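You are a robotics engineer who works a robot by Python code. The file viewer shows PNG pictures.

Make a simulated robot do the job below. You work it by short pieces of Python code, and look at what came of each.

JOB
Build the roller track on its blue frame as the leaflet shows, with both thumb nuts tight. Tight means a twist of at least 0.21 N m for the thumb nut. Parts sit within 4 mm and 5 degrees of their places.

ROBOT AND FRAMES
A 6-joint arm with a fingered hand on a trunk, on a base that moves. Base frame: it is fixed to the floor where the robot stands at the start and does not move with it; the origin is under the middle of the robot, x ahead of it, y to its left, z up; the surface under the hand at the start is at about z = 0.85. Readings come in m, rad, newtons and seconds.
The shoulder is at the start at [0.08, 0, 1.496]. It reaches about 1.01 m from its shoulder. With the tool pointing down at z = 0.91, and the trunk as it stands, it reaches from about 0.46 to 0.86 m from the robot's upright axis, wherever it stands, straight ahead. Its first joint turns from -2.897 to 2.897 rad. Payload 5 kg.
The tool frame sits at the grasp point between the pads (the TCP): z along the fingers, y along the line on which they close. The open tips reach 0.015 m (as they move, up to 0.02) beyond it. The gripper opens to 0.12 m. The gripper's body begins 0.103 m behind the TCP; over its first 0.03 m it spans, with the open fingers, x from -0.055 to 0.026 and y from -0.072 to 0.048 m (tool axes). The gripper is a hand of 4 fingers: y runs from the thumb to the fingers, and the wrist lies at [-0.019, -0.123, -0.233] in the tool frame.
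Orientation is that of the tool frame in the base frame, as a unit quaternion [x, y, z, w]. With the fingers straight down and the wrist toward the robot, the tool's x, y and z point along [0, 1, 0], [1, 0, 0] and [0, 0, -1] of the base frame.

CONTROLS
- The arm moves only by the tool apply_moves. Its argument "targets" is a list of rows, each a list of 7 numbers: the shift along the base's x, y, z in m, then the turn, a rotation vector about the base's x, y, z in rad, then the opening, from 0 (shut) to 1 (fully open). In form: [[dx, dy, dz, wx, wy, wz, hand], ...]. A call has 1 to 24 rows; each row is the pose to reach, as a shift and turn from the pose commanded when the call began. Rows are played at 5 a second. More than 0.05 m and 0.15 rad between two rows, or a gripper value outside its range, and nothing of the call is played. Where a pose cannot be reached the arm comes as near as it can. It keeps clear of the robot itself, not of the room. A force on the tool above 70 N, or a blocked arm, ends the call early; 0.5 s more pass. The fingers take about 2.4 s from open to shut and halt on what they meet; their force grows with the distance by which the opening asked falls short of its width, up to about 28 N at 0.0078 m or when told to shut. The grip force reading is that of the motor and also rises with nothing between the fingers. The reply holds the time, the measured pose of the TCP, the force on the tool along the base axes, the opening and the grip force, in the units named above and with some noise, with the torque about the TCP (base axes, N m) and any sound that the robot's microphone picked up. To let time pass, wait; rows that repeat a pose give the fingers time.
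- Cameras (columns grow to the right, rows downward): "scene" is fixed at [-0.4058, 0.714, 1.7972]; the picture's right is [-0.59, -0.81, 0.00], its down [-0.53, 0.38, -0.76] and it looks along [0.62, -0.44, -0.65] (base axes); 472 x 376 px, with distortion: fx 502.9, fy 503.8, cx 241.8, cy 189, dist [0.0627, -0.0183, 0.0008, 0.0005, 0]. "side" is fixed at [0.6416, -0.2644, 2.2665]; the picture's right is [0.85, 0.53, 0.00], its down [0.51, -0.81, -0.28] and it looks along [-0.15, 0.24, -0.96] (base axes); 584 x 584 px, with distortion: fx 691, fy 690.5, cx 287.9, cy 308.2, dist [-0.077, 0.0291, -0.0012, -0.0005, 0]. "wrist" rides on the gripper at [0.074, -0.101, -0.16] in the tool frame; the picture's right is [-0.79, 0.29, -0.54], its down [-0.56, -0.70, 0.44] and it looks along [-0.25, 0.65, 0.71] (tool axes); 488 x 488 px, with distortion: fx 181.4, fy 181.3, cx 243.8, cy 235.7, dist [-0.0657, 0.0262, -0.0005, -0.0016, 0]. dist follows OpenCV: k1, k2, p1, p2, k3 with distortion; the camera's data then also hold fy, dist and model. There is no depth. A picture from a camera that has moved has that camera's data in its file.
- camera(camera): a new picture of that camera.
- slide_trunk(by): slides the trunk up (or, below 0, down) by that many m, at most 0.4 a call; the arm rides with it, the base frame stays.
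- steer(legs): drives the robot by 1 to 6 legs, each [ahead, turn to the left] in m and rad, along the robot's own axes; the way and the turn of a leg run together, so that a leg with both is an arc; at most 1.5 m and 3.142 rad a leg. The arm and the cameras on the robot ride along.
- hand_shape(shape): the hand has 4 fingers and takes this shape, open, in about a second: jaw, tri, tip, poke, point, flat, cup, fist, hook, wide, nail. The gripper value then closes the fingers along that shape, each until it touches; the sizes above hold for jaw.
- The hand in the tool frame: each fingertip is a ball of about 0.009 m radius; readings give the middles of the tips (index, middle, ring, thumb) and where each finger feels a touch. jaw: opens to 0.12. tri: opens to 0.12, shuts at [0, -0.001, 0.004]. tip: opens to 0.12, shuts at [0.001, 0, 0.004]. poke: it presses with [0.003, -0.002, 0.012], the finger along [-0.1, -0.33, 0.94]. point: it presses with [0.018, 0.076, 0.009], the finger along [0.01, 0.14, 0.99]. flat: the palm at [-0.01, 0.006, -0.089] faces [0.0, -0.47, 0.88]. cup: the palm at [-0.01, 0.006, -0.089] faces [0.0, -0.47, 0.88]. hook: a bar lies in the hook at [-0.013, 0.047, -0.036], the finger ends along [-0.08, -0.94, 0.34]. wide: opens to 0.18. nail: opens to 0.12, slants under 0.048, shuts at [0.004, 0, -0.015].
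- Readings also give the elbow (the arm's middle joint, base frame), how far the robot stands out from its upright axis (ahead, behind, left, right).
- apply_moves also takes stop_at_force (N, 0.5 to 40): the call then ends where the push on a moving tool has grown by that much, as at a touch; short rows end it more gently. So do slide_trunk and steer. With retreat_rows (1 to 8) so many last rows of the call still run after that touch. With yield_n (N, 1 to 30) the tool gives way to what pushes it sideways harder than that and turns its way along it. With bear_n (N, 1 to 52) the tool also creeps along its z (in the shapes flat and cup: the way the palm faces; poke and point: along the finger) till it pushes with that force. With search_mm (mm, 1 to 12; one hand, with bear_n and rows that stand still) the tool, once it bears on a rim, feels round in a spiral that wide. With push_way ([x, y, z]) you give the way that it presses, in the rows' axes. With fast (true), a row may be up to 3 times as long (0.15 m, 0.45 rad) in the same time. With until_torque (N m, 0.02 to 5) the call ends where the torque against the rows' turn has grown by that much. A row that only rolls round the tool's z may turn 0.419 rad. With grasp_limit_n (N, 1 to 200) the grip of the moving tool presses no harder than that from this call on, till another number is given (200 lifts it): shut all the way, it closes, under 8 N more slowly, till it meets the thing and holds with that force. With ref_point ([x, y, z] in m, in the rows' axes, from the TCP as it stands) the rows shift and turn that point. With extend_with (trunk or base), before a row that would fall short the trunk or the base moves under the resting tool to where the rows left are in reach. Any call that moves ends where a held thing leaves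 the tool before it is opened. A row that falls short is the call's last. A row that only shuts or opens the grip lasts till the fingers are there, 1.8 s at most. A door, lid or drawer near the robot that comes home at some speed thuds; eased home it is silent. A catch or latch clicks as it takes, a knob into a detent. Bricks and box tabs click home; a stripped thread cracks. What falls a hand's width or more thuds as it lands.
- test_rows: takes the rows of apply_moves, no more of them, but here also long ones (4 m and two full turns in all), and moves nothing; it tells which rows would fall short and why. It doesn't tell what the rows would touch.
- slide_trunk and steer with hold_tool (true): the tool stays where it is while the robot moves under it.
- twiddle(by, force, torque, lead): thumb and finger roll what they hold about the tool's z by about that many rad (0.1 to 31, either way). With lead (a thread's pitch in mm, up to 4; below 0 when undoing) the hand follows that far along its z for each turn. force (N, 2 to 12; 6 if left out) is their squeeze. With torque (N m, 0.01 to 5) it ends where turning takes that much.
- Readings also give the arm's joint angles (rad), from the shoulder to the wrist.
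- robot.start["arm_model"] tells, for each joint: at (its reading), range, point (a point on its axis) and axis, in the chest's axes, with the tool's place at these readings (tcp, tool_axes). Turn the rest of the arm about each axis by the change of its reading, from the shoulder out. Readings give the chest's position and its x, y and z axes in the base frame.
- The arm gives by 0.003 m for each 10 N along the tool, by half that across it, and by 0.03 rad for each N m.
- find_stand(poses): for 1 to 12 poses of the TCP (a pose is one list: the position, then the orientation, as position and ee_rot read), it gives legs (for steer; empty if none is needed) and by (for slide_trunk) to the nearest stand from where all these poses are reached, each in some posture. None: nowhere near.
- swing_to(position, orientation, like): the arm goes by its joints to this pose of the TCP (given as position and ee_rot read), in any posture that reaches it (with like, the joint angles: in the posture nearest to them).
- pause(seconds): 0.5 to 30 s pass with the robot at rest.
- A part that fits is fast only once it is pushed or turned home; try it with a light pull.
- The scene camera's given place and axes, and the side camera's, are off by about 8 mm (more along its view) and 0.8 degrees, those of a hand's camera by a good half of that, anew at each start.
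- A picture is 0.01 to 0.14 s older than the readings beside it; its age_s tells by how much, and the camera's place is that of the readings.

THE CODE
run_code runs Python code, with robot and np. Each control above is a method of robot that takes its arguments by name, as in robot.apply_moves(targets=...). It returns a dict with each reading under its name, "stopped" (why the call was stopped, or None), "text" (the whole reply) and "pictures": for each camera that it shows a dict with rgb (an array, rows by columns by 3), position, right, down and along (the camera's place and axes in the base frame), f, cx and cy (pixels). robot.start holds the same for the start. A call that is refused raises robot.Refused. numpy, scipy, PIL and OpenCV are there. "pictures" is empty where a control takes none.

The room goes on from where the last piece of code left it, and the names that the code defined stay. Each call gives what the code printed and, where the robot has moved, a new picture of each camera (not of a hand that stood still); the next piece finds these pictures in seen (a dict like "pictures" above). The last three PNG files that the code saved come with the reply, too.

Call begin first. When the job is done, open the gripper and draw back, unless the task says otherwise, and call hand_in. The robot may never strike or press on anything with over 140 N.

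Request:
begin()

```text
The code runs in /workdir/runs/start0.
clock: 0.0
position: [0.7007, 0.1354, 1.1647]
ee_rot: [0.707, 0.707, 0.0, -0.001]
contact_force: [0.1, -0.2, 0.4]
moment: [0.0, 0.03, -0.02]
width: 0.1196
grip_force: 0.1
shape: jaw
fingertips: [[0.0078, 0.068, 0.0046], [-0.0141, 0.0694, 0.005], [-0.0367, 0.0688, -0.0008], [0.0002, -0.0694, 0.0022]]
joint angles: [-0.23, 0.574, 0.0, 1.824, -0.14, -1.765, 0.157]
elbow: [0.3259, 0.0568, 1.1751]
trunk travel left (down, up): [-0.775, 0.065]
robot x, y, heading: [-0.0007, 0.001, 0.002]
stands out: [0.794, 0.296, 0.338, 0.338]
chest position: [0.0013, 0.0008, 1.4961]
chest axes: [[1.0, 0.0, -0.0001], [0.0, 1.0, 0.0], [0.0001, 0.0, 1.0]]
at 0 s; pictures: scene, wrist, side
```

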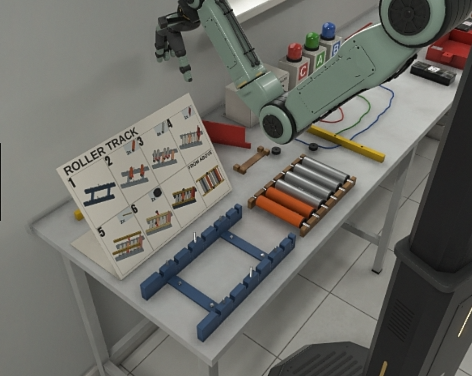

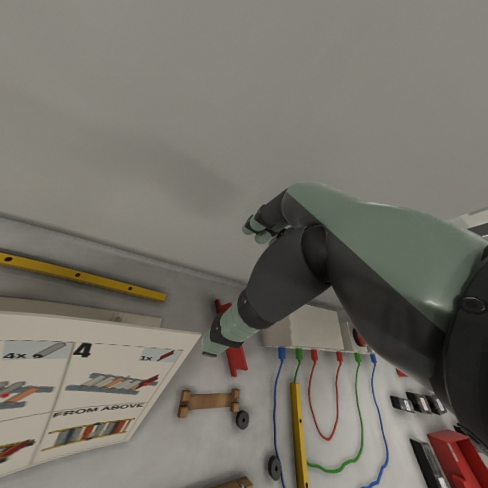

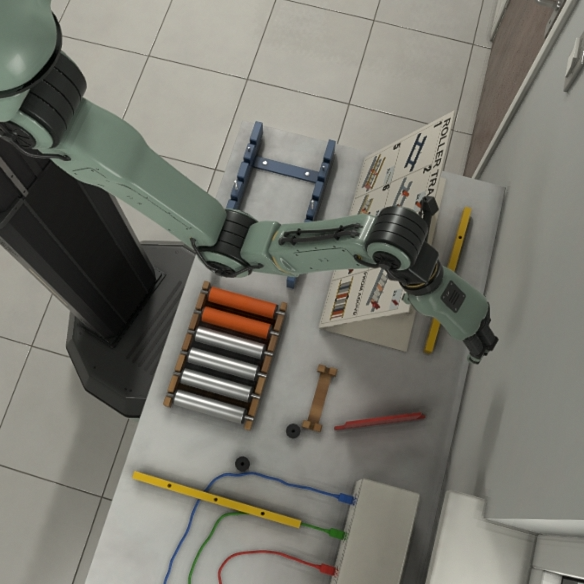

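```python
import cv2, os
from PIL import Image
print(robot.start.keys())
print(robot.start['arm_model'])
for k,p in robot.start['pictures'].items():
    print(k,{a:b for a,b in p.items() if a!='rgb'})
def up(rgb,box=None,s=3,name='a.png'):
    im=Image.fromarray(rgb)
    if box: im=im.crop(box)
    im=im.resize((int(im.width*s),int(im.height*s)),Image.LANCZOS); im.save(name)
P=robot.start['pictures']
up(P['scene']['rgb'],(40,80,260,290),5,'a.png')
up(P['side']['rgb'],(120,100,520,560),2.5,'b.png')
up(P['wrist']['rgb'],(0,240,488,488),2.5,'c.png')
```

```text
dict_keys(['stopped', 'text', 'clock', 'position', 'ee_rot', 'contact_force', 'moment', 'width', 'grip_force', 'shape', 'fingertips', 'joint angles', 'elbow', 'trunk travel left (down, up)', 'robot x, y, heading', 'stands out', 'chest position', 'chest axes', 'pictures', 'arm_model'])
{'at': [-0.22951, 0.57404, 0.0, 1.82457, -0.1398, -1.76383, 0.1576], 'range': [[-2.86234, 2.86234], [-1.15192, 2.16421], [0.0, 0.0], [0.03491, 2.56563], [-2.86234, 2.86234], [-2.00713, 2.00713], [-3.00197, 3.00197]], 'point': [[0.0798, -0.0001, 0.1051], [0.0798, -0.0001, 0.0001], [0.1444, 0.015, -0.1025], [0.3268, 0.0577, -0.3207], [0.4262, 0.0809, -0.2668], [0.5784, 0.1164, -0.0966], [0.6206, 0.1165, -0.1525]], 'axis': [[0.0001, 0.0, -1.0], [0.2275, -0.9738, 0.0], [0.0, 0.0, 0.0], [0.2275, -0.9738, 0.0], [0.6586, 0.1539, 0.7366], [0.1254, -0.9876, 0.0942], [0.6018, 0.0002, -0.7987]], 'slides': [False, False, False, False, False, False, False], 'tcp': [0.7014, 0.1359, -0.3296], 'tool_axes': [[-0.0001, 1.0, 0.0002], [1.0, 0.0001, 0.0], [0.0, 0.0002, -1.0]]}
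scene {'position': array([-0.4058,  0.714 ,  1.7972]), 'right': array([-0.5851, -0.8109,  0.    ]), 'down': array([-0.5283,  0.3812, -0.7587]), 'along': array([ 0.6153, -0.4439, -0.6514]), 'f': 502.9, 'cx': 241.8, 'cy': 189.0, 'fy': 503.8, 'dist': array([ 0.0627, -0.0183,  0.0008,  0.0005,  0.    ]), 'model': 'radial', 'age_s': 0.093}
wrist {'position': array([0.6012, 0.2099, 1.3256]), 'right': array([ 0.2883, -0.7891,  0.5424]), 'down': array([-0.6999, -0.5602, -0.4431]), 'along': array([ 0.6535, -0.2519, -0.7138]), 'f': 181.4, 'cx': 243.8, 'cy': 235.7, 'fy': 181.3, 'dist': array([-0.0657,  0.0262, -0.0005, -0.0016,  0.    ]), 'model': 'radial', 'age_s': 0.045}
side {'position': array([ 0.6416, -0.2644,  2.2665]), 'right': array([0.8484, 0.5294, 0.    ]), 'down': array([ 0.5079, -0.814 , -0.2819]), 'along': array([-0.1492,  0.2392, -0.9594]), 'f': 691.0, 'cx': 287.9, 'cy': 308.2, 'fy': 690.5, 'dist': array([-0.077 ,  0.0291, -0.0012, -0.0005,  0.    ]), 'model': 'radial', 'age_s': 0.093}
at 0 s; pictures: a.png, b.png, c.png
```

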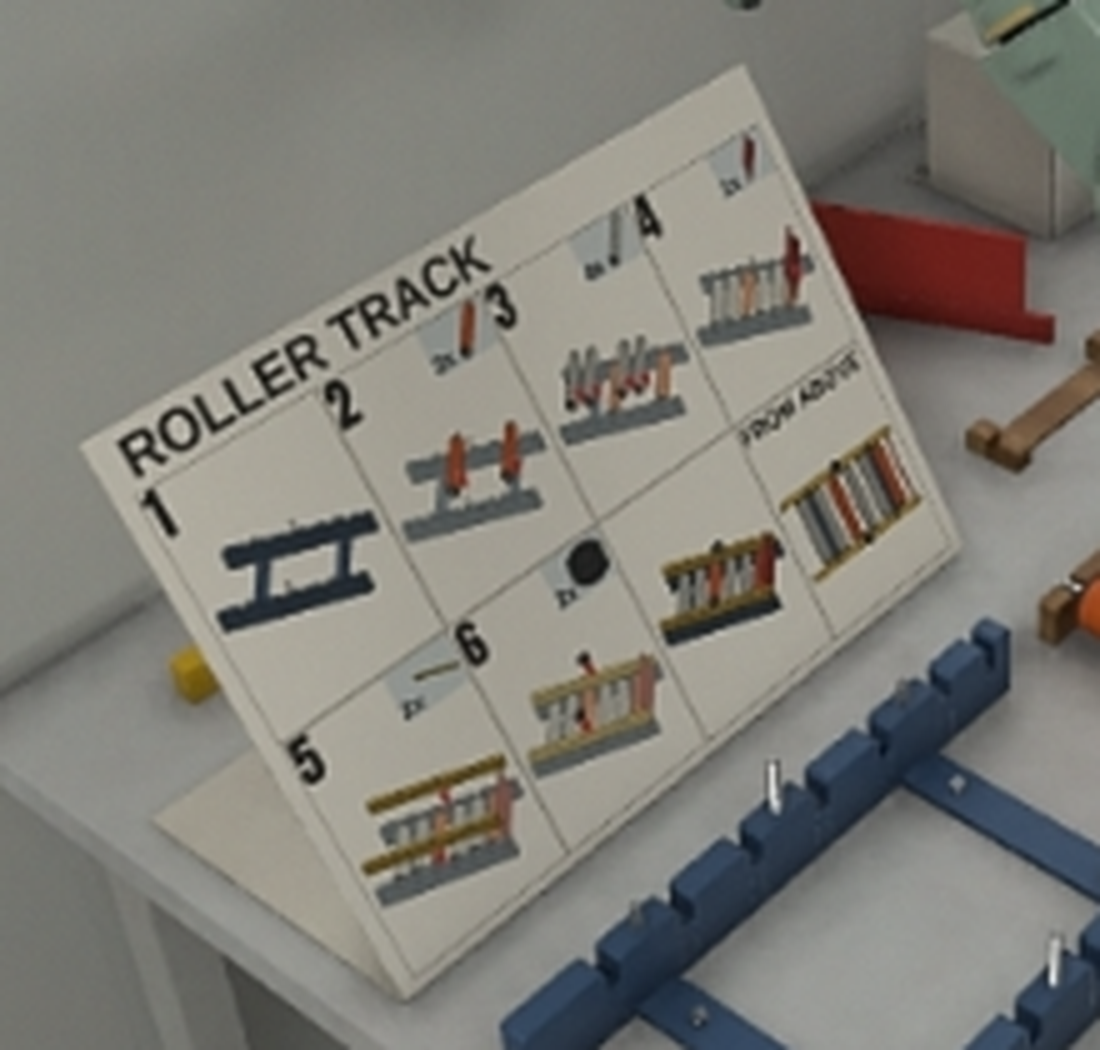

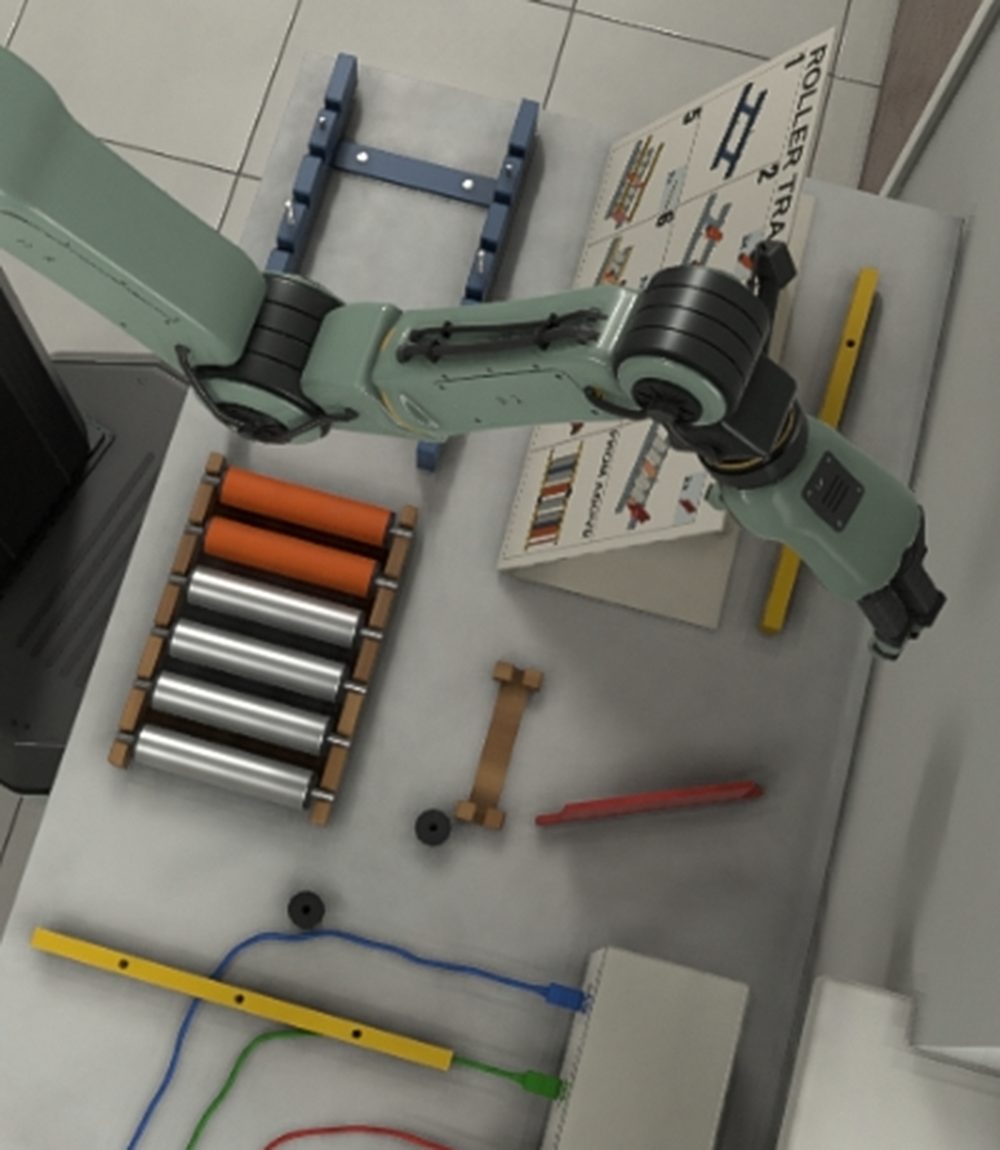

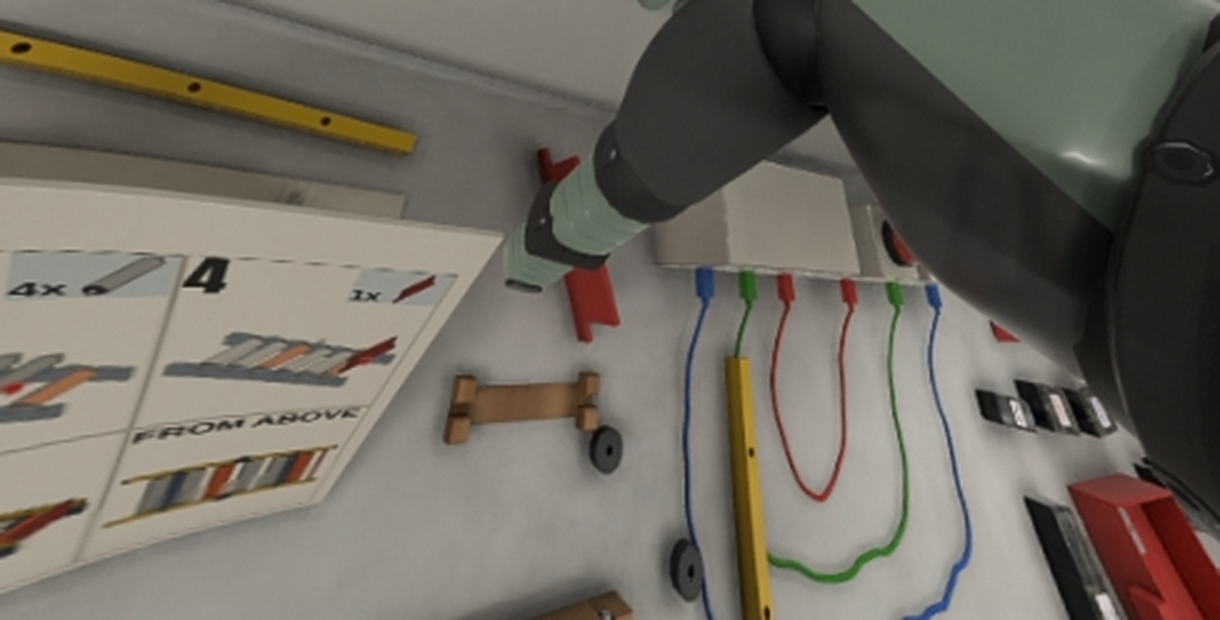

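```python
from scipy.spatial.transform import Rotation as Rot
np.set_printoptions(precision=4,suppress=True,linewidth=150)
def Kof(p): return np.array([[p['f'],0,p['cx']],[0,p['fy'],p['cy']],[0,0,1.]])
def Rof(p): 
    R=np.array([p['right'],p['down'],p['along']],float)
    U,_,Vt=np.linalg.svd(R); return U@Vt
def ray(p,u,v):
    n=cv2.undistortPointsIter(np.array([[[u,v]]],float),Kof(p),np.array(p['dist'],float),None,None,(cv2.TERM_CRITERIA_COUNT|cv2.TERM_CRITERIA_EPS,100,1e-10))[0,0]
    d=Rof(p).T@np.array([n[0],n[1],1.]); return np.array(p['position'],float),d/np.linalg.norm(d)
def onz(p,u,v,z):
    o,d=ray(p,u,v); return o+d*(z-o[2])/d[2]
def proj(p,X):
    X=np.atleast_2d(np.array(X,float)); Xc=(X-p['position'])@Rof(p).T
    uv,_=cv2.projectPoints(Xc,np.zeros(3),np.zeros(3),Kof(p),np.array(p['dist'],float)); return uv[:,0]
def tri(obs):
    A=np.zeros((3,3));b=np.zeros(3)
    rs=[ray(*o) for o in obs]
    for o,d in rs:
        M=np.eye(3)-np.outer(d,d);A+=M;b+=M@o
    X=np.linalg.solve(A,b)
    return X,[np.linalg.norm(np.cross(X-o,d)) for o,d in rs]
S=P['side'];C=P['scene'];W=P['wrist']
def b2(x,y): return (120+x/2.5,100+y/2.5)
for n,(x,y),z in [('frame far L',(347,58),.89),('frame far R',(528,102),.89),('frame near R',(427,460),.89),('or1 L',(222,487),.88),('or1 R',(393,528),.88),('st4 L',(140,745),.88),('st4 R',(310,790),.88),('nut1',(432,828),.86),('nut2',(306,909),.86),('bar1 a',(35,938),.865),('bar1 b',(452,1062),.865),('bar2 a',(870,270),.865),('bar2 b',(772,630),.865),('red a',(538,821),.86),('red b',(762,790),.86),('leaf bl',(610,145),.85),('leaf br',(500,570),.85),('leaf back',(718,628),.85),('table corner',(965,218),.85),('table c2',(305,55),.85),('table e',(0,940),.85),('table back',(790,1000),.85),('box',(610,948),.93)]:
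    print(n,onz(S,*b2(x,y),z))
print('leaf top L',tri([(S,*b2(835,28)),(C,40+80/5,80+447/5)]))
print('leaf bl',tri([(S,*b2(610,145)),(C,40+405/5,80+1000/5)]))
print('leaf br',tri([(S,*b2(500,570)),(C,40+960/5,80+548/5)]))
print('leaf top R',tri([(W,505/2.5,240+232/2.5),(C,40+742/5,80+65/5)]))
```

```text
frame far L [0.1403 0.4146 0.89  ]
frame far R [0.3026 0.4628 0.89  ]
frame near R [0.4046 0.1269 0.89  ]
or1 L [0.2691 0.018  0.88  ]
or1 R [0.4105 0.0639 0.88  ]
st4 L [ 0.3344 -0.1991  0.88  ]
st4 R [ 0.4707 -0.1566  0.88  ]
nut1 [ 0.5686 -0.1286  0.86  ]
nut2 [ 0.5173 -0.2368  0.86  ]
bar1 a [ 0.3475 -0.3712  0.865 ]
bar1 b [ 0.6784 -0.2756  0.865 ]
bar2 a [0.6405 0.494  0.865 ]
bar2 b [0.7231 0.1596 0.865 ]
red a [ 0.6385 -0.0784  0.86  ]
red b [0.7811 0.0394 0.86  ]
leaf bl [0.3793 0.4857 0.85  ]
leaf br [0.5022 0.0876 0.85  ]
leaf back [0.6843 0.1415 0.85  ]
table corner [0.6905 0.5949 0.85  ]
table c2 [0.0907 0.4164 0.85  ]
table e [ 0.3213 -0.3888  0.85  ]
table back [ 0.8832 -0.0935  0.85  ]
box [ 0.7343 -0.1412  0.93  ]
leaf top L (array([0.5261, 0.533 , 1.1113]), [np.float64(0.005041856618620064), np.float64(0.00504185661862001)])
leaf bl (array([0.3826, 0.4912, 0.8505]), [np.float64(0.006270441590997423), np.float64(0.006270441590997469)])
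leaf br (array([0.5035, 0.09  , 0.8478]), [np.float64(0.0023844346673866585), np.float64(0.002384434667386686)])
leaf top R (array([0.6404, 0.1362, 1.1148]), [np.float64(0.0011620069102290982), np.float64(0.0011620069102290952)])
at 0 s; pictures: none, as the robot has not moved
```

```python
from scipy.optimize import least_squares
AM=robot.start['arm_model']
JI=[0,1,3,4,5,6]
q0=np.array(AM['at']);QR=np.array(AM['range']);JP=np.array(AM['point']);JA=np.array(AM['axis'])
T0=np.eye(4);T0[:3,3]=AM['tcp'];T0[:3,:3]=Rot.from_matrix(np.array(AM['tool_axes']).T).as_matrix()
def fk(q,stand):
    # stand: x,y,heading,chest z
    T=np.eye(4);T[:3,:3]=Rot.from_euler('z',stand[2]).as_matrix();T[:3,3]=[stand[0],stand[1],stand[3]]
    pts=[]
    for i in range(7):
        pts.append(T[:3,:3]@JP[i]+T[:3,3])
        if i==2: continue
        R=Rot.from_rotvec(JA[i]/np.linalg.norm(JA[i])*(q[i]-q0[i])).as_matrix()
        E=np.eye(4);E[:3,:3]=R;E[:3,3]=JP[i]-R@JP[i];T=T@E
    return T@T0,np.array(pts)
def ik(p,R,stand,qi=None):
    qi=q0.copy() if qi is None else np.array(qi,float)
    def f(x):
        q=np.zeros(7);q[JI]=x;T,_=fk(q,stand)
        return np.r_[T[:3,3]-p,0.3*Rot.from_matrix(T[:3,:3]@R.T).as_rotvec()]
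    r=least_squares(f,np.clip(qi[JI],QR[JI,0]+1e-3,QR[JI,1]-1e-3),bounds=(QR[JI,0],QR[JI,1]),max_nfev=60)
    q=np.zeros(7);q[JI]=r.x
    return q,np.linalg.norm(r.fun),np.min(np.minimum(q[JI]-QR[JI,0],QR[JI,1]-q[JI]))
TH=np.radians(16.5)
eD=np.array([np.cos(TH),np.sin(TH),0]);eS=np.array([-np.sin(TH),np.cos(TH),0]);eZ=np.array([0,0,1.])
def Wd(d,s,z): return d*eD+s*eS+z*eZ
def ds(X): X=np.array(X);return np.stack([X@eD,X@eS,X@eZ],-1)
def Rdown(yaw,tx=0,ty=0):
    # yaw: direction of tool y (base frame), then tilts about tool x, tool y
    R=np.array([[0,1,0],[1,0,0],[0,0,-1.]]).T
    return Rot.from_euler('z',yaw).as_matrix()@R@Rot.from_euler('x',tx).as_matrix()@Rot.from_euler('y',ty).as_matrix()
tg={'frL':(0.335,0.33,0.89),'frR':(0.335,0.02,0.89),'rackL':(0.335,-0.06,0.88),'rackR':(0.335,-0.29,0.88)}
for sd,ss in [(0,0),(-0.1,0),(-0.2,0),(-0.2,0.15),(-0.2,-0.15),(-0.1,0.3),(-0.1,-0.3)]:
    b=Wd(sd,ss,0);st=(b[0],b[1],TH,1.496)
    print('stand',sd,ss)
    for yw in (90,-90,0):
        out=[]
        for n,t in tg.items():
            q,e,m=ik(Wd(*t),Rdown(TH+np.radians(yw)),st)
            out.append('%s e%.3f m%.2f'%(n,e,m))
        print('   ',yw,out, q)
```

```text
stand 0 0
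    90 ['frL e0.000 m0.62', 'frR e0.000 m0.05', 'rackL e0.016 m0.00', 'rackR e0.053 m0.00'] [ 0.9664  0.3008  0.      1.2596  0.405  -2.0071 -2.4164]
    -90 ['frL e0.066 m0.00', 'frR e0.011 m0.00', 'rackL e0.000 m0.16', 'rackR e0.000 m0.59'] [ 0.6164 -0.2235  0.      1.9735 -0.525  -1.3696  0.9603]
    0 ['frL e0.000 m0.49', 'frR e0.000 m0.31', 'rackL e0.000 m0.37', 'rackR e0.000 m0.52'] [ 1.1671 -0.1066  0.      1.8665  0.5885 -1.4887 -1.1343]
stand -0.1 0
    90 ['frL e0.000 m0.57', 'frR e0.000 m0.11', 'rackL e0.000 m0.03', 'rackR e0.009 m0.00'] [ 0.8321  0.477   0.      1.0736  0.4669 -2.0071 -2.2966]
    -90 ['frL e0.024 m0.00', 'frR e0.000 m0.02', 'rackL e0.000 m0.17', 'rackR e0.000 m0.55'] [ 0.4616 -0.0122  0.      1.768  -0.5735 -1.4541  1.0888]
    0 ['frL e0.000 m0.62', 'frR e0.000 m0.45', 'rackL e0.000 m0.51', 'rackR e0.000 m0.65'] [ 0.927   0.0164  0.      1.7361  0.5147 -1.3583 -0.9352]
stand -0.2 0
    90 ['frL e0.000 m0.59', 'frR e0.000 m0.19', 'rackL e0.000 m0.15', 'rackR e0.000 m0.22'] [ 0.7162  0.7484  0.      0.6049  0.4831 -1.7859 -2.2874]
    -90 ['frL e0.000 m0.14', 'frR e0.000 m0.11', 'rackL e0.000 m0.23', 'rackR e0.000 m0.54'] [ 0.366   0.2148  0.      1.4881 -0.6008 -1.4624  1.1973]
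    0 ['frL e0.000 m0.74', 'frR e0.000 m0.66', 'rackL e0.000 m0.71', 'rackR e0.000 m0.76'] [ 0.7499  0.1823  0.      1.5318  0.4478 -1.2432 -0.7928]
stand -0.2 0.15
    90 ['frL e0.000 m0.39', 'frR e0.000 m0.09', 'rackL e0.000 m0.12', 'rackR e0.059 m0.17'] [ 0.8692  0.9913  0.      0.2083  0.3978 -1.582  -2.5087]
    -90 ['frL e0.000 m0.02', 'frR e0.000 m0.30', 'rackL e0.000 m0.43', 'rackR e0.000 m0.76'] [ 0.629   0.4096  0.      1.2011 -0.5399 -1.2432  1.0224]
    0 ['frL e0.000 m0.75', 'frR e0.000 m0.74', 'rackL e0.000 m0.79', 'rackR e0.000 m0.81'] [ 0.9447  0.4949  0.      1.0625  0.5506 -1.199  -1.0544]
stand -0.2 -0.15
    90 ['frL e0.000 m0.85', 'frR e0.000 m0.37', 'rackL e0.000 m0.30', 'rackR e0.000 m0.11'] [ 0.5061  0.4201  0.      1.1846  0.5886 -1.8951 -1.9677]
    -90 ['frL e0.061 m0.17', 'frR e0.000 m0.02', 'rackL e0.000 m0.08', 'rackR e0.000 m0.33'] [ 0.0391  0.1379  0.      1.5897 -0.6492 -1.6726  1.445 ]
    0 ['frL e0.000 m0.78', 'frR e0.000 m0.74', 'rackL e0.000 m0.71', 'rackR e0.000 m0.78'] [ 0.4473 -0.0283  0.      1.7854  0.2858 -1.1755 -0.4785]
stand -0.1 0.3
    90 ['frL e0.000 m0.12', 'frR e0.019 m0.00', 'rackL e0.000 m0.07', 'rackR e0.106 m0.17'] [ 1.0861  1.0252  0.      0.2084  0.2848 -1.5833 -2.7033]
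    -90 ['frL e0.000 m0.01', 'frR e0.000 m0.51', 'rackL e0.000 m0.64', 'rackR e0.000 m0.98'] [ 0.9475  0.5223  0.      1.0164 -0.422  -1.031   0.7479]
    0 ['frL e0.000 m0.46', 'frR e0.000 m0.63', 'rackL e0.000 m0.63', 'rackR e0.004 m0.17'] [ 1.2058  0.9433  0.      0.2083  0.7191 -1.0143 -1.5539]
stand -0.1 -0.3
    90 ['frL e0.000 m0.62', 'frR e0.000 m0.56', 'rackL e0.000 m0.47', 'rackR e0.000 m0.12'] [ 0.293   0.0272  0.      1.7238  0.652  -1.8904 -1.6963]
    -90 ['frL e0.116 m0.17', 'frR e0.027 m0.00', 'rackL e0.032 m0.00', 'rackR e0.000 m0.06'] [-0.377  -0.0459  0.      1.8044 -0.6453 -1.9464  1.7617]
    0 ['frL e0.001 m0.17', 'frR e0.000 m0.63', 'rackL e0.000 m0.66', 'rackR e0.000 m0.48'] [ 0.0403 -0.366   0.      2.0821  0.0275 -1.0711 -0.0453]
at 0 s; pictures: none, as the robot has not moved
```

```python
for uv in [(0,0),(0,200),(0,400),(0,583),(100,0),(70,350),(140,245),(120,415)]:
    print(uv,onz(S,*uv,0.0), onz(S,*uv,0.2))
G={'r':robot.start}
def st():
    r=G['r'];b=r['robot x, y, heading'];return (r['chest position'][0],r['chest position'][1],b[2],r['chest position'][2])
def pose():
    r=G['r'];return np.array(r['position'],float),Rot.from_quat(r['ee_rot']).as_matrix()
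G['hand']=1.0
def rep(r=None):
    r=r or G['r']
    print('t',r['clock'],'stop',r['stopped'],'dsz',ds(r['position']),'F(dsz)',ds(r['contact_force']).round(1),'M',ds(r['moment']).round(2),'w',r['width'],'g',r['grip_force'],'q',r['joint angles'])
def mv(rows,**k):
    r=robot.apply_moves(targets=[[float(x) for x in row] for row in rows],**k);G['r']=r;G['hand']=float(rows[-1][6]);return r
def rows_to(p,R=None,hand=None,step=0.045,rstep=0.13,frm=None,n=None):
    p0,R0=frm or pose();hand=G['hand'] if hand is None else hand
    dp=np.array(p)-p0;w=np.zeros(3) if R is None else Rot.from_matrix(R@R0.T).as_rotvec()
    n=n or max(1,int(np.ceil(max(np.linalg.norm(dp)/step,np.linalg.norm(w)/rstep))))
    return [np.r_[dp*(i+1)/n,w*(i+1)/n,hand] for i in range(n)]
def goto(p,R=None,hand=None,step=0.045,rstep=0.13,**k):
    for it in range(6):
        rows=rows_to(p,R,hand,step,rstep)
        r=mv(rows[:24],**k)
        if len(rows)<=24 or r['stopped']: break
    return r
p,R=pose()
r=goto(p+[-0.05,0,0.07]);print(r['text'])
```

```text
(0, 0) [-1.3866  0.7866  0.    ] [-1.2077  0.6939  0.2   ]
(0, 200) [-0.8155  0.0942  0.    ] [-0.6869  0.0626  0.2   ]
(0, 400) [-0.3559 -0.4788  0.    ] [-0.2678 -0.4599  0.2   ]
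(0, 583) [ 0.0006 -0.937   0.    ] [ 0.0571 -0.8777  0.2   ]
(100, 0) [-1.0343  0.9961  0.    ] [-0.8864  0.8849  0.2   ]
(70, 350) [-0.2581 -0.2151 -0.    ] [-0.1787 -0.2194  0.2   ]
(140, 245) [-0.2763  0.2216  0.    ] [-0.1953  0.1787  0.2   ]
(120, 415) [ 0.0147 -0.3029  0.    ] [ 0.07   -0.2995  0.2   ]
clock: 0.9
position: [0.653, 0.1374, 1.2352]
ee_rot: [0.707, 0.707, 0.002, 0.002]
contact_force: [0.3, 0.6, 0.1]
moment: [0.01, 0.0, -0.04]
width: 0.1199
grip_force: 0.2
shape: jaw
fingertips: [[0.0078, 0.068, 0.0046], [-0.0141, 0.0694, 0.005], [-0.0367, 0.0688, -0.0008], [0.0003, -0.0693, 0.0018]]
joint angles: [-0.255, 0.62, 0.0, 2.028, -0.169, -2.007, 0.134]
elbow: [0.3386, 0.0698, 1.1863]
joints allow a turn about the tool's z of: [0.0, -0.698]
trunk travel left (down, up): [-0.775, 0.065]
robot x, y, heading: [-0.0007, 0.001, 0.002]
stands out: [0.744, 0.296, 0.338, 0.338]
chest position: [0.0011, 0.0009, 1.4961]
chest axes: [[1.0, 0.0, 0.0], [0.0, 1.0, -0.0001], [0.0, 0.0001, 1.0]]
at 1 s; pictures: scene, wrist, side
```

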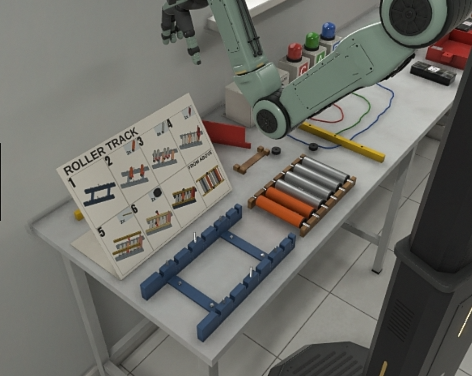

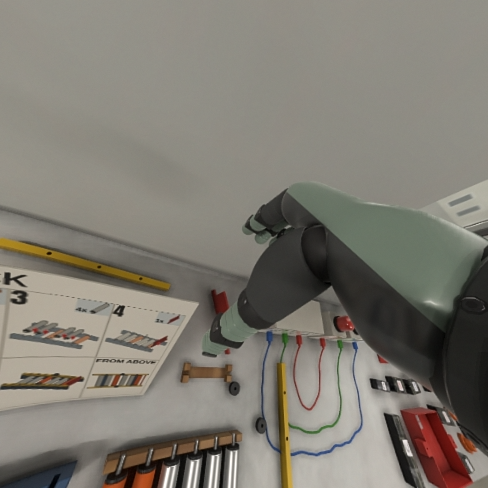

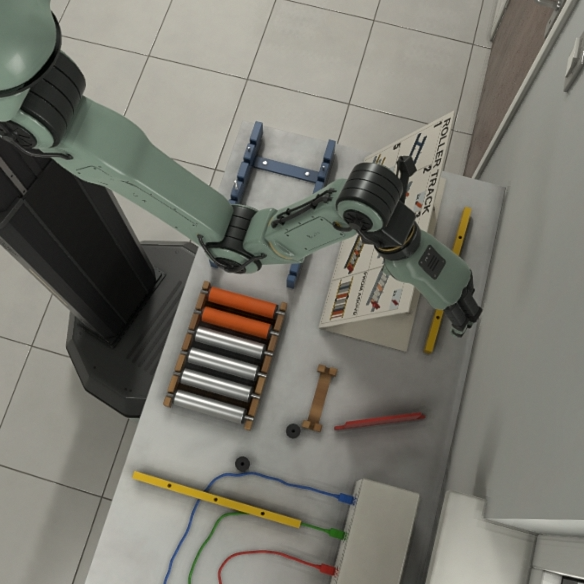

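```python
r=robot.steer(legs=[[-0.1,0],[0,-0.649],[-0.182,0],[0,0.937]]);G['r']=r;print(r['text']);print(ds([*r['robot x, y, heading'][:2],0]))
```

```text
clock: 8.3
position: [0.3375, 0.4267, 1.2357]
ee_rot: [0.598, 0.802, 0.0, 0.0]
contact_force: [-0.1, -0.3, -0.6]
moment: [0.0, -0.01, -0.01]
width: 0.1199
grip_force: 0.1
shape: jaw
fingertips: [[0.0078, 0.068, 0.0046], [-0.0141, 0.0694, 0.005], [-0.0367, 0.0688, -0.0008], [0.0003, -0.0693, 0.0018]]
joint angles: [-0.255, 0.621, 0.0, 2.025, -0.169, -2.011, 0.133]
elbow: [0.0589, 0.2733, 1.1874]
trunk travel left (down, up): [-0.775, 0.065]
robot x, y, heading: [-0.249, 0.1102, 0.29]
stands out: [0.744, 0.296, 0.338, 0.338]
chest position: [-0.2477, 0.1104, 1.4954]
chest axes: [[0.9584, 0.2855, -0.0001], [-0.2855, 0.9584, 0.0003], [0.0002, -0.0003, 1.0]]
[-0.2074  0.1764  0.    ]
at 8 s; pictures: scene, wrist, side
```

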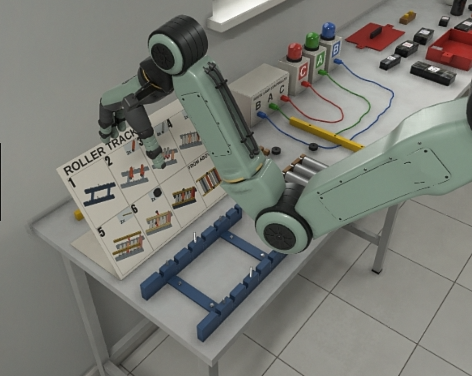

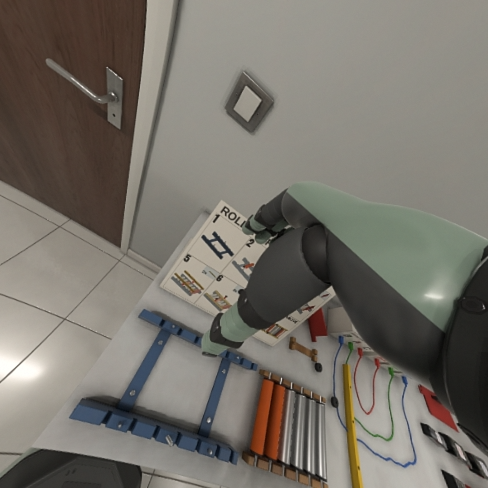

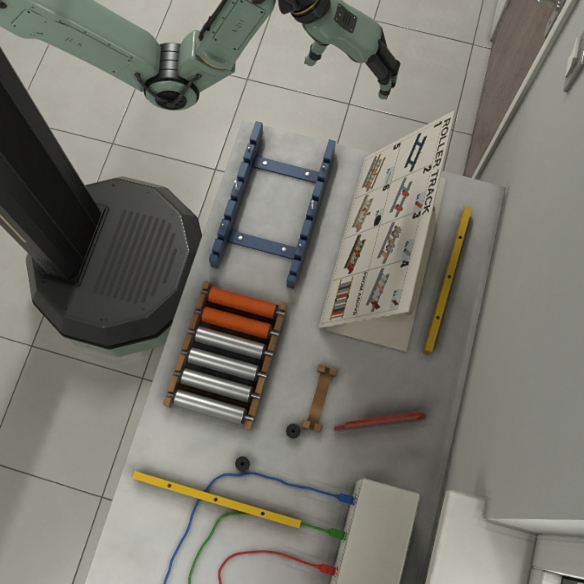

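```python
def cam(name,n=1):
    ps=[robot.camera(camera=name)['pictures'][name] for i in range(n)]
    p=dict(ps[-1]);p['rgb']=np.mean([q['rgb'].astype(float) for q in ps],0).round().astype(np.uint8)
    for k in ('position','right','down','along'): p[k]=np.mean([q[k] for q in ps],0)
    return p
S0=cam('side',6);C0=cam('scene',4)
up(S0['rgb'],(190,105,360,305),6,'a.png')
LW=[]
r=goto(Wd(0.40,0.12,1.02),Rdown(TH));rep()
w=cam('wrist',3);LW.append(w);up(w['rgb'],None,2.2,'b.png')
r=goto(Wd(0.40,-0.08,1.02),Rdown(TH));rep()
w=cam('wrist',3);LW.append(w);up(w['rgb'],None,2.2,'c.png')
```

```text
t 10.3 stop None dsz [0.4009 0.1224 1.0203] F(dsz) [0.4 0.5 0.1] M [-0.02  0.01  0.  ] w 0.1199 g 0.1 q [0.185, 0.164, 0.0, 1.981, 0.112, -1.51, -0.155]
t 12.0 stop None dsz [ 0.4    -0.083   1.0207] F(dsz) [-0.4 -0.5 -0.2] M [-0.03 -0.02 -0.03] w 0.1199 g 0.1 q [0.607, 0.342, 0.0, 1.724, 0.353, -1.517, -0.527]
at 12 s; pictures: scene, wrist, side, a.png, b.png, c.png
```

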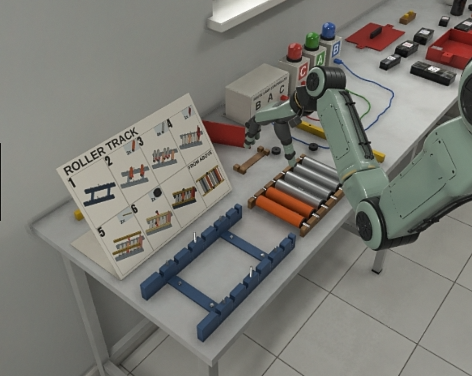

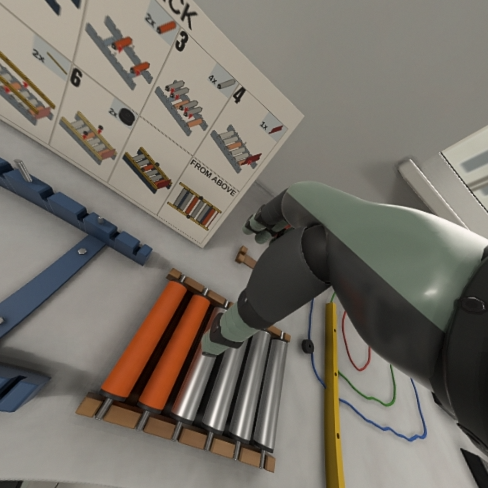

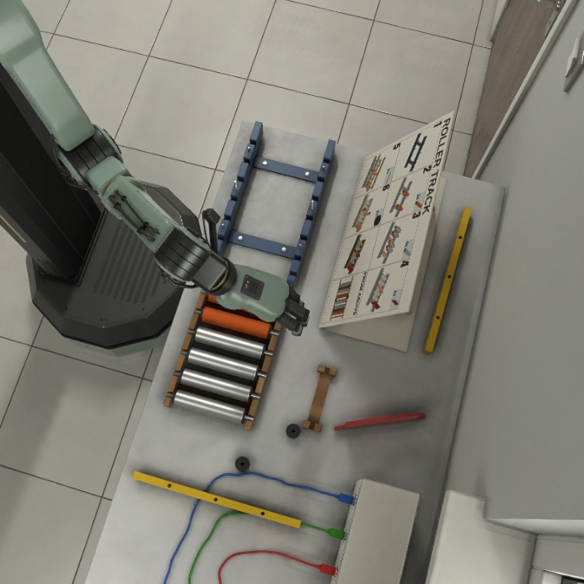

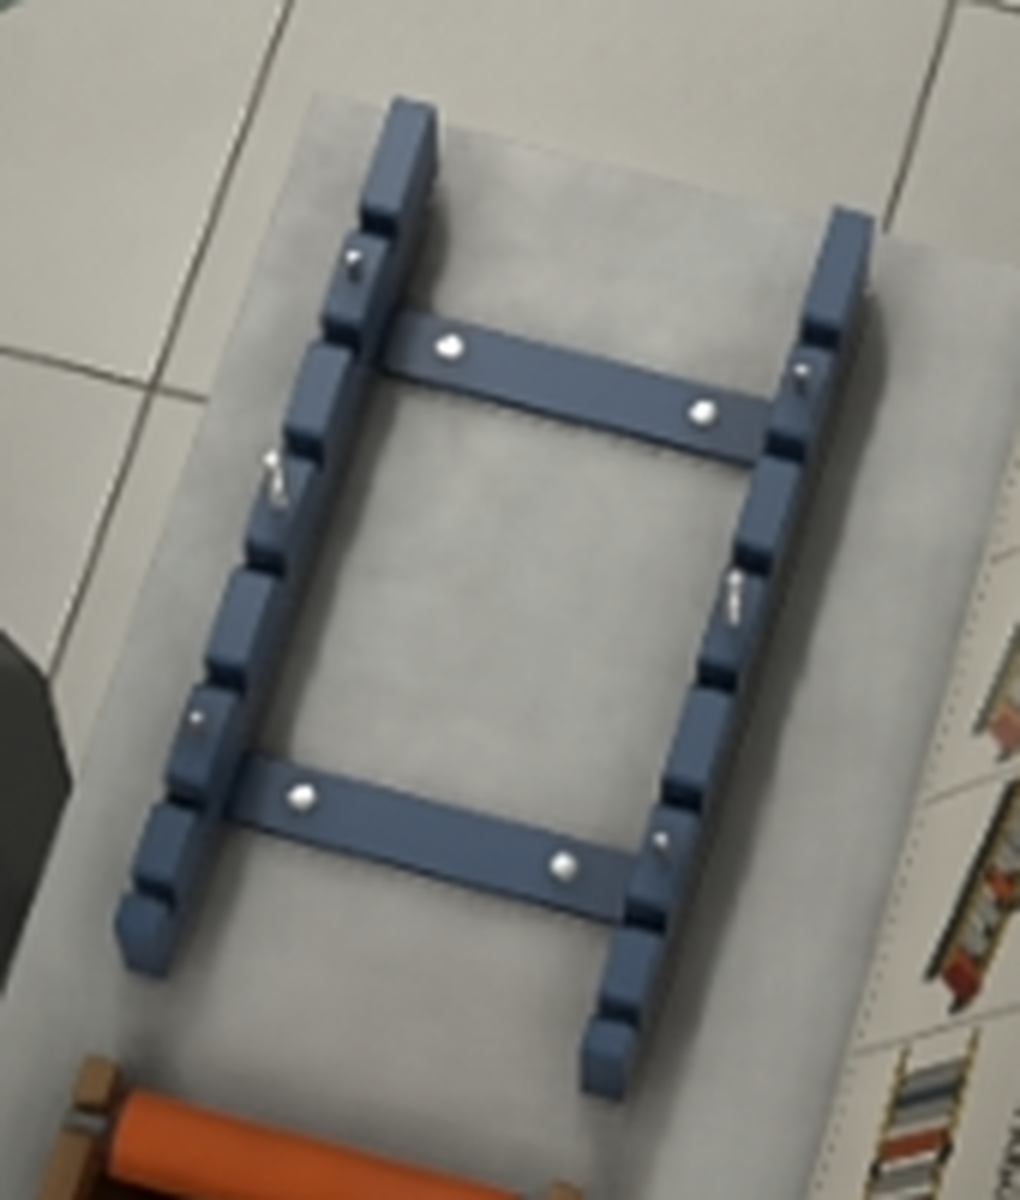

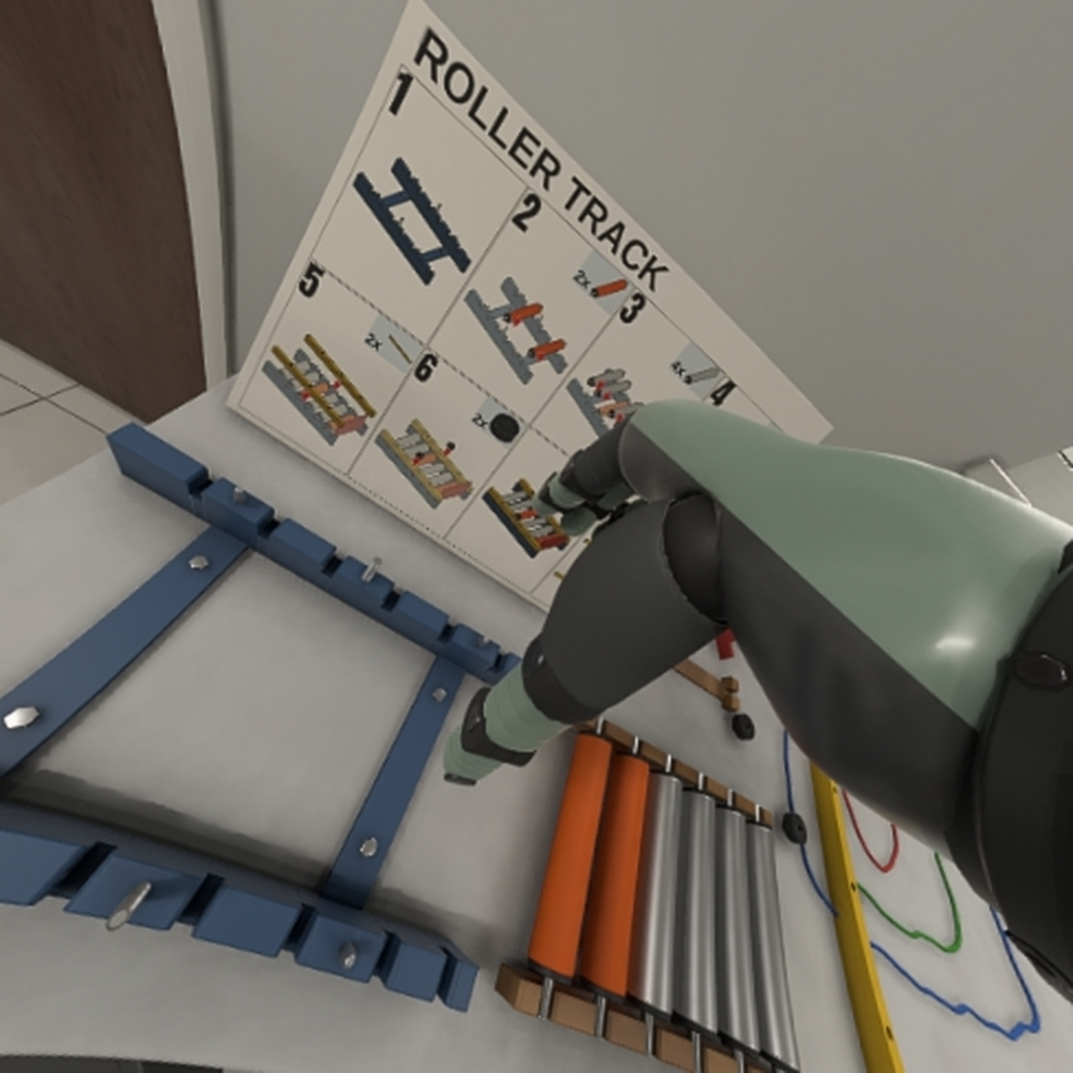

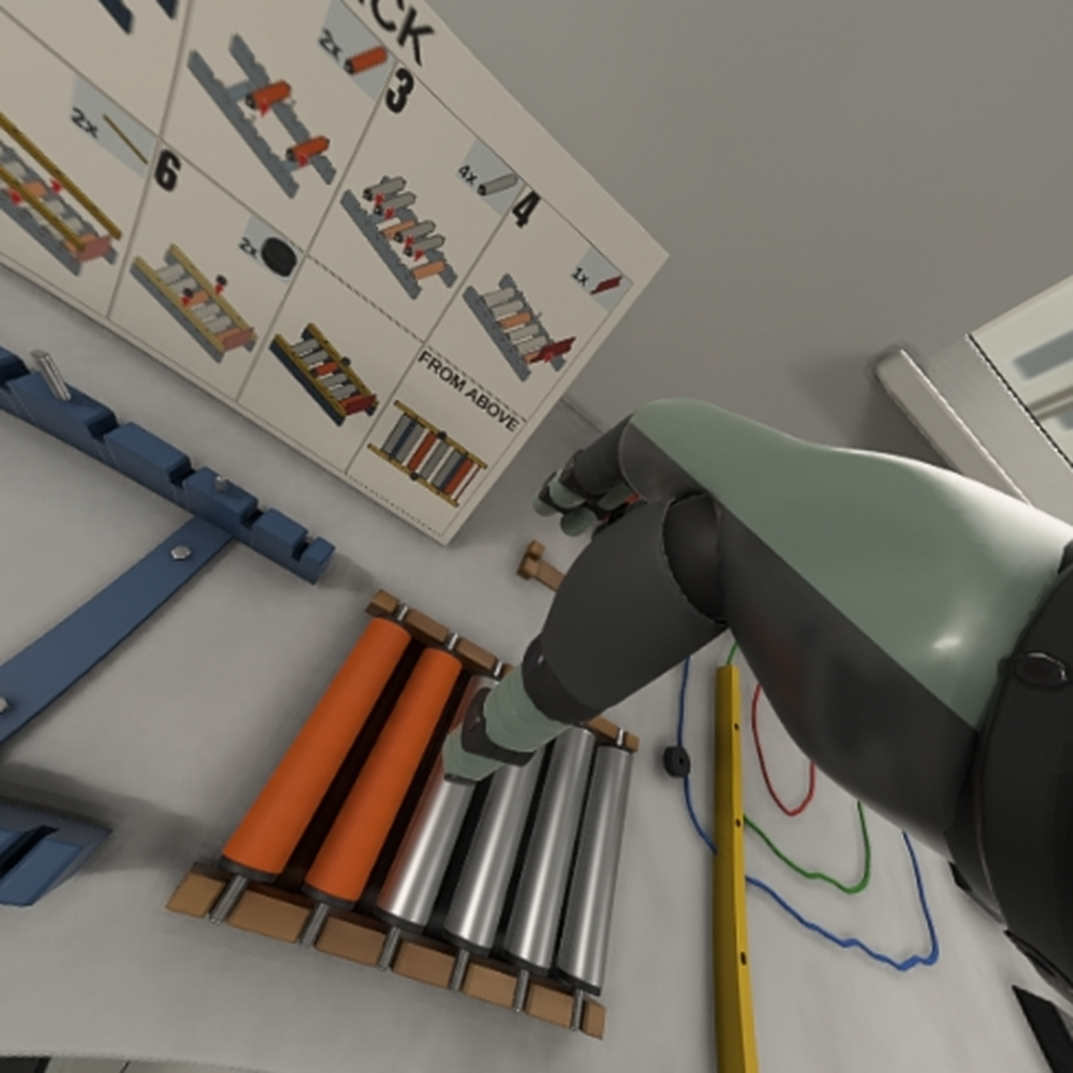

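```python
def rectify(p,O,ex,ey,wx,wy,res):
    # O origin (top-left), ex,ey unit axes; res m/px
    nx,ny=int(wx/res),int(wy/res)
    gx,gy=np.meshgrid(np.arange(nx)*res,np.arange(ny)*res)
    X=O+gx.reshape(-1,1)*ex+gy.reshape(-1,1)*ey
    Xc=(X-p['position'])@Rof(p).T
    x=Xc[:,0]/Xc[:,2];y=Xc[:,1]/Xc[:,2];k1,k2,p1,p2,k3=p['dist'];r2=x*x+y*y
    c=1+k1*r2+k2*r2*r2
    u=p['f']*(x*c+2*p1*x*y+p2*(r2+2*x*x))+p['cx'];v=p['fy']*(y*c+p1*(r2+2*y*y)+2*p2*x*y)+p['cy']
    u[Xc[:,2]<0.01]=-100
    return cv2.remap(p['rgb'],u.reshape(ny,nx).astype(np.float32),v.reshape(ny,nx).astype(np.float32),cv2.INTER_CUBIC)
LO=np.array([0.5261,0.533,1.113]);Lx=-eS;Ly=np.array([0.3826,0.4912,0.85])-LO;Ly-=Lx*(Ly@Lx);Ly/=np.linalg.norm(Ly)
r=goto(Wd(0.47,-0.04,0.97),Rdown(TH-0.35));rep()
w=cam('wrist',4);LW.append(w);Image.fromarray(rectify(w,LO+Lx*0.18,Lx,Ly,0.26,0.31,0.00025)).save('a.png')
r=goto(Wd(0.45,0.10,0.98),Rdown(TH-0.35));rep()
w=cam('wrist',4);LW.append(w);Image.fromarray(rectify(w,LO,Lx,Ly,0.26,0.31,0.00025)).save('b.png')
```

```text
t 13.0 stop None dsz [ 0.4705 -0.0393  0.9685] F(dsz) [-0.4  0.5  0.5] M [ 0.01  0.02 -0.02] w 0.1199 g 0.0 q [0.38, 0.353, 0.0, 1.552, 0.01, -1.258, -0.028]
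t 14.2 stop None dsz [0.4492 0.1006 0.9788] F(dsz) [ 0.6  0.  -0.2] M [-0.02  0.02  0.02] w 0.1199 g 0.0 q [0.113, 0.225, 0.0, 1.768, -0.148, -1.358, 0.225]
at 14 s; pictures: scene, wrist, side, a.png, b.png
```

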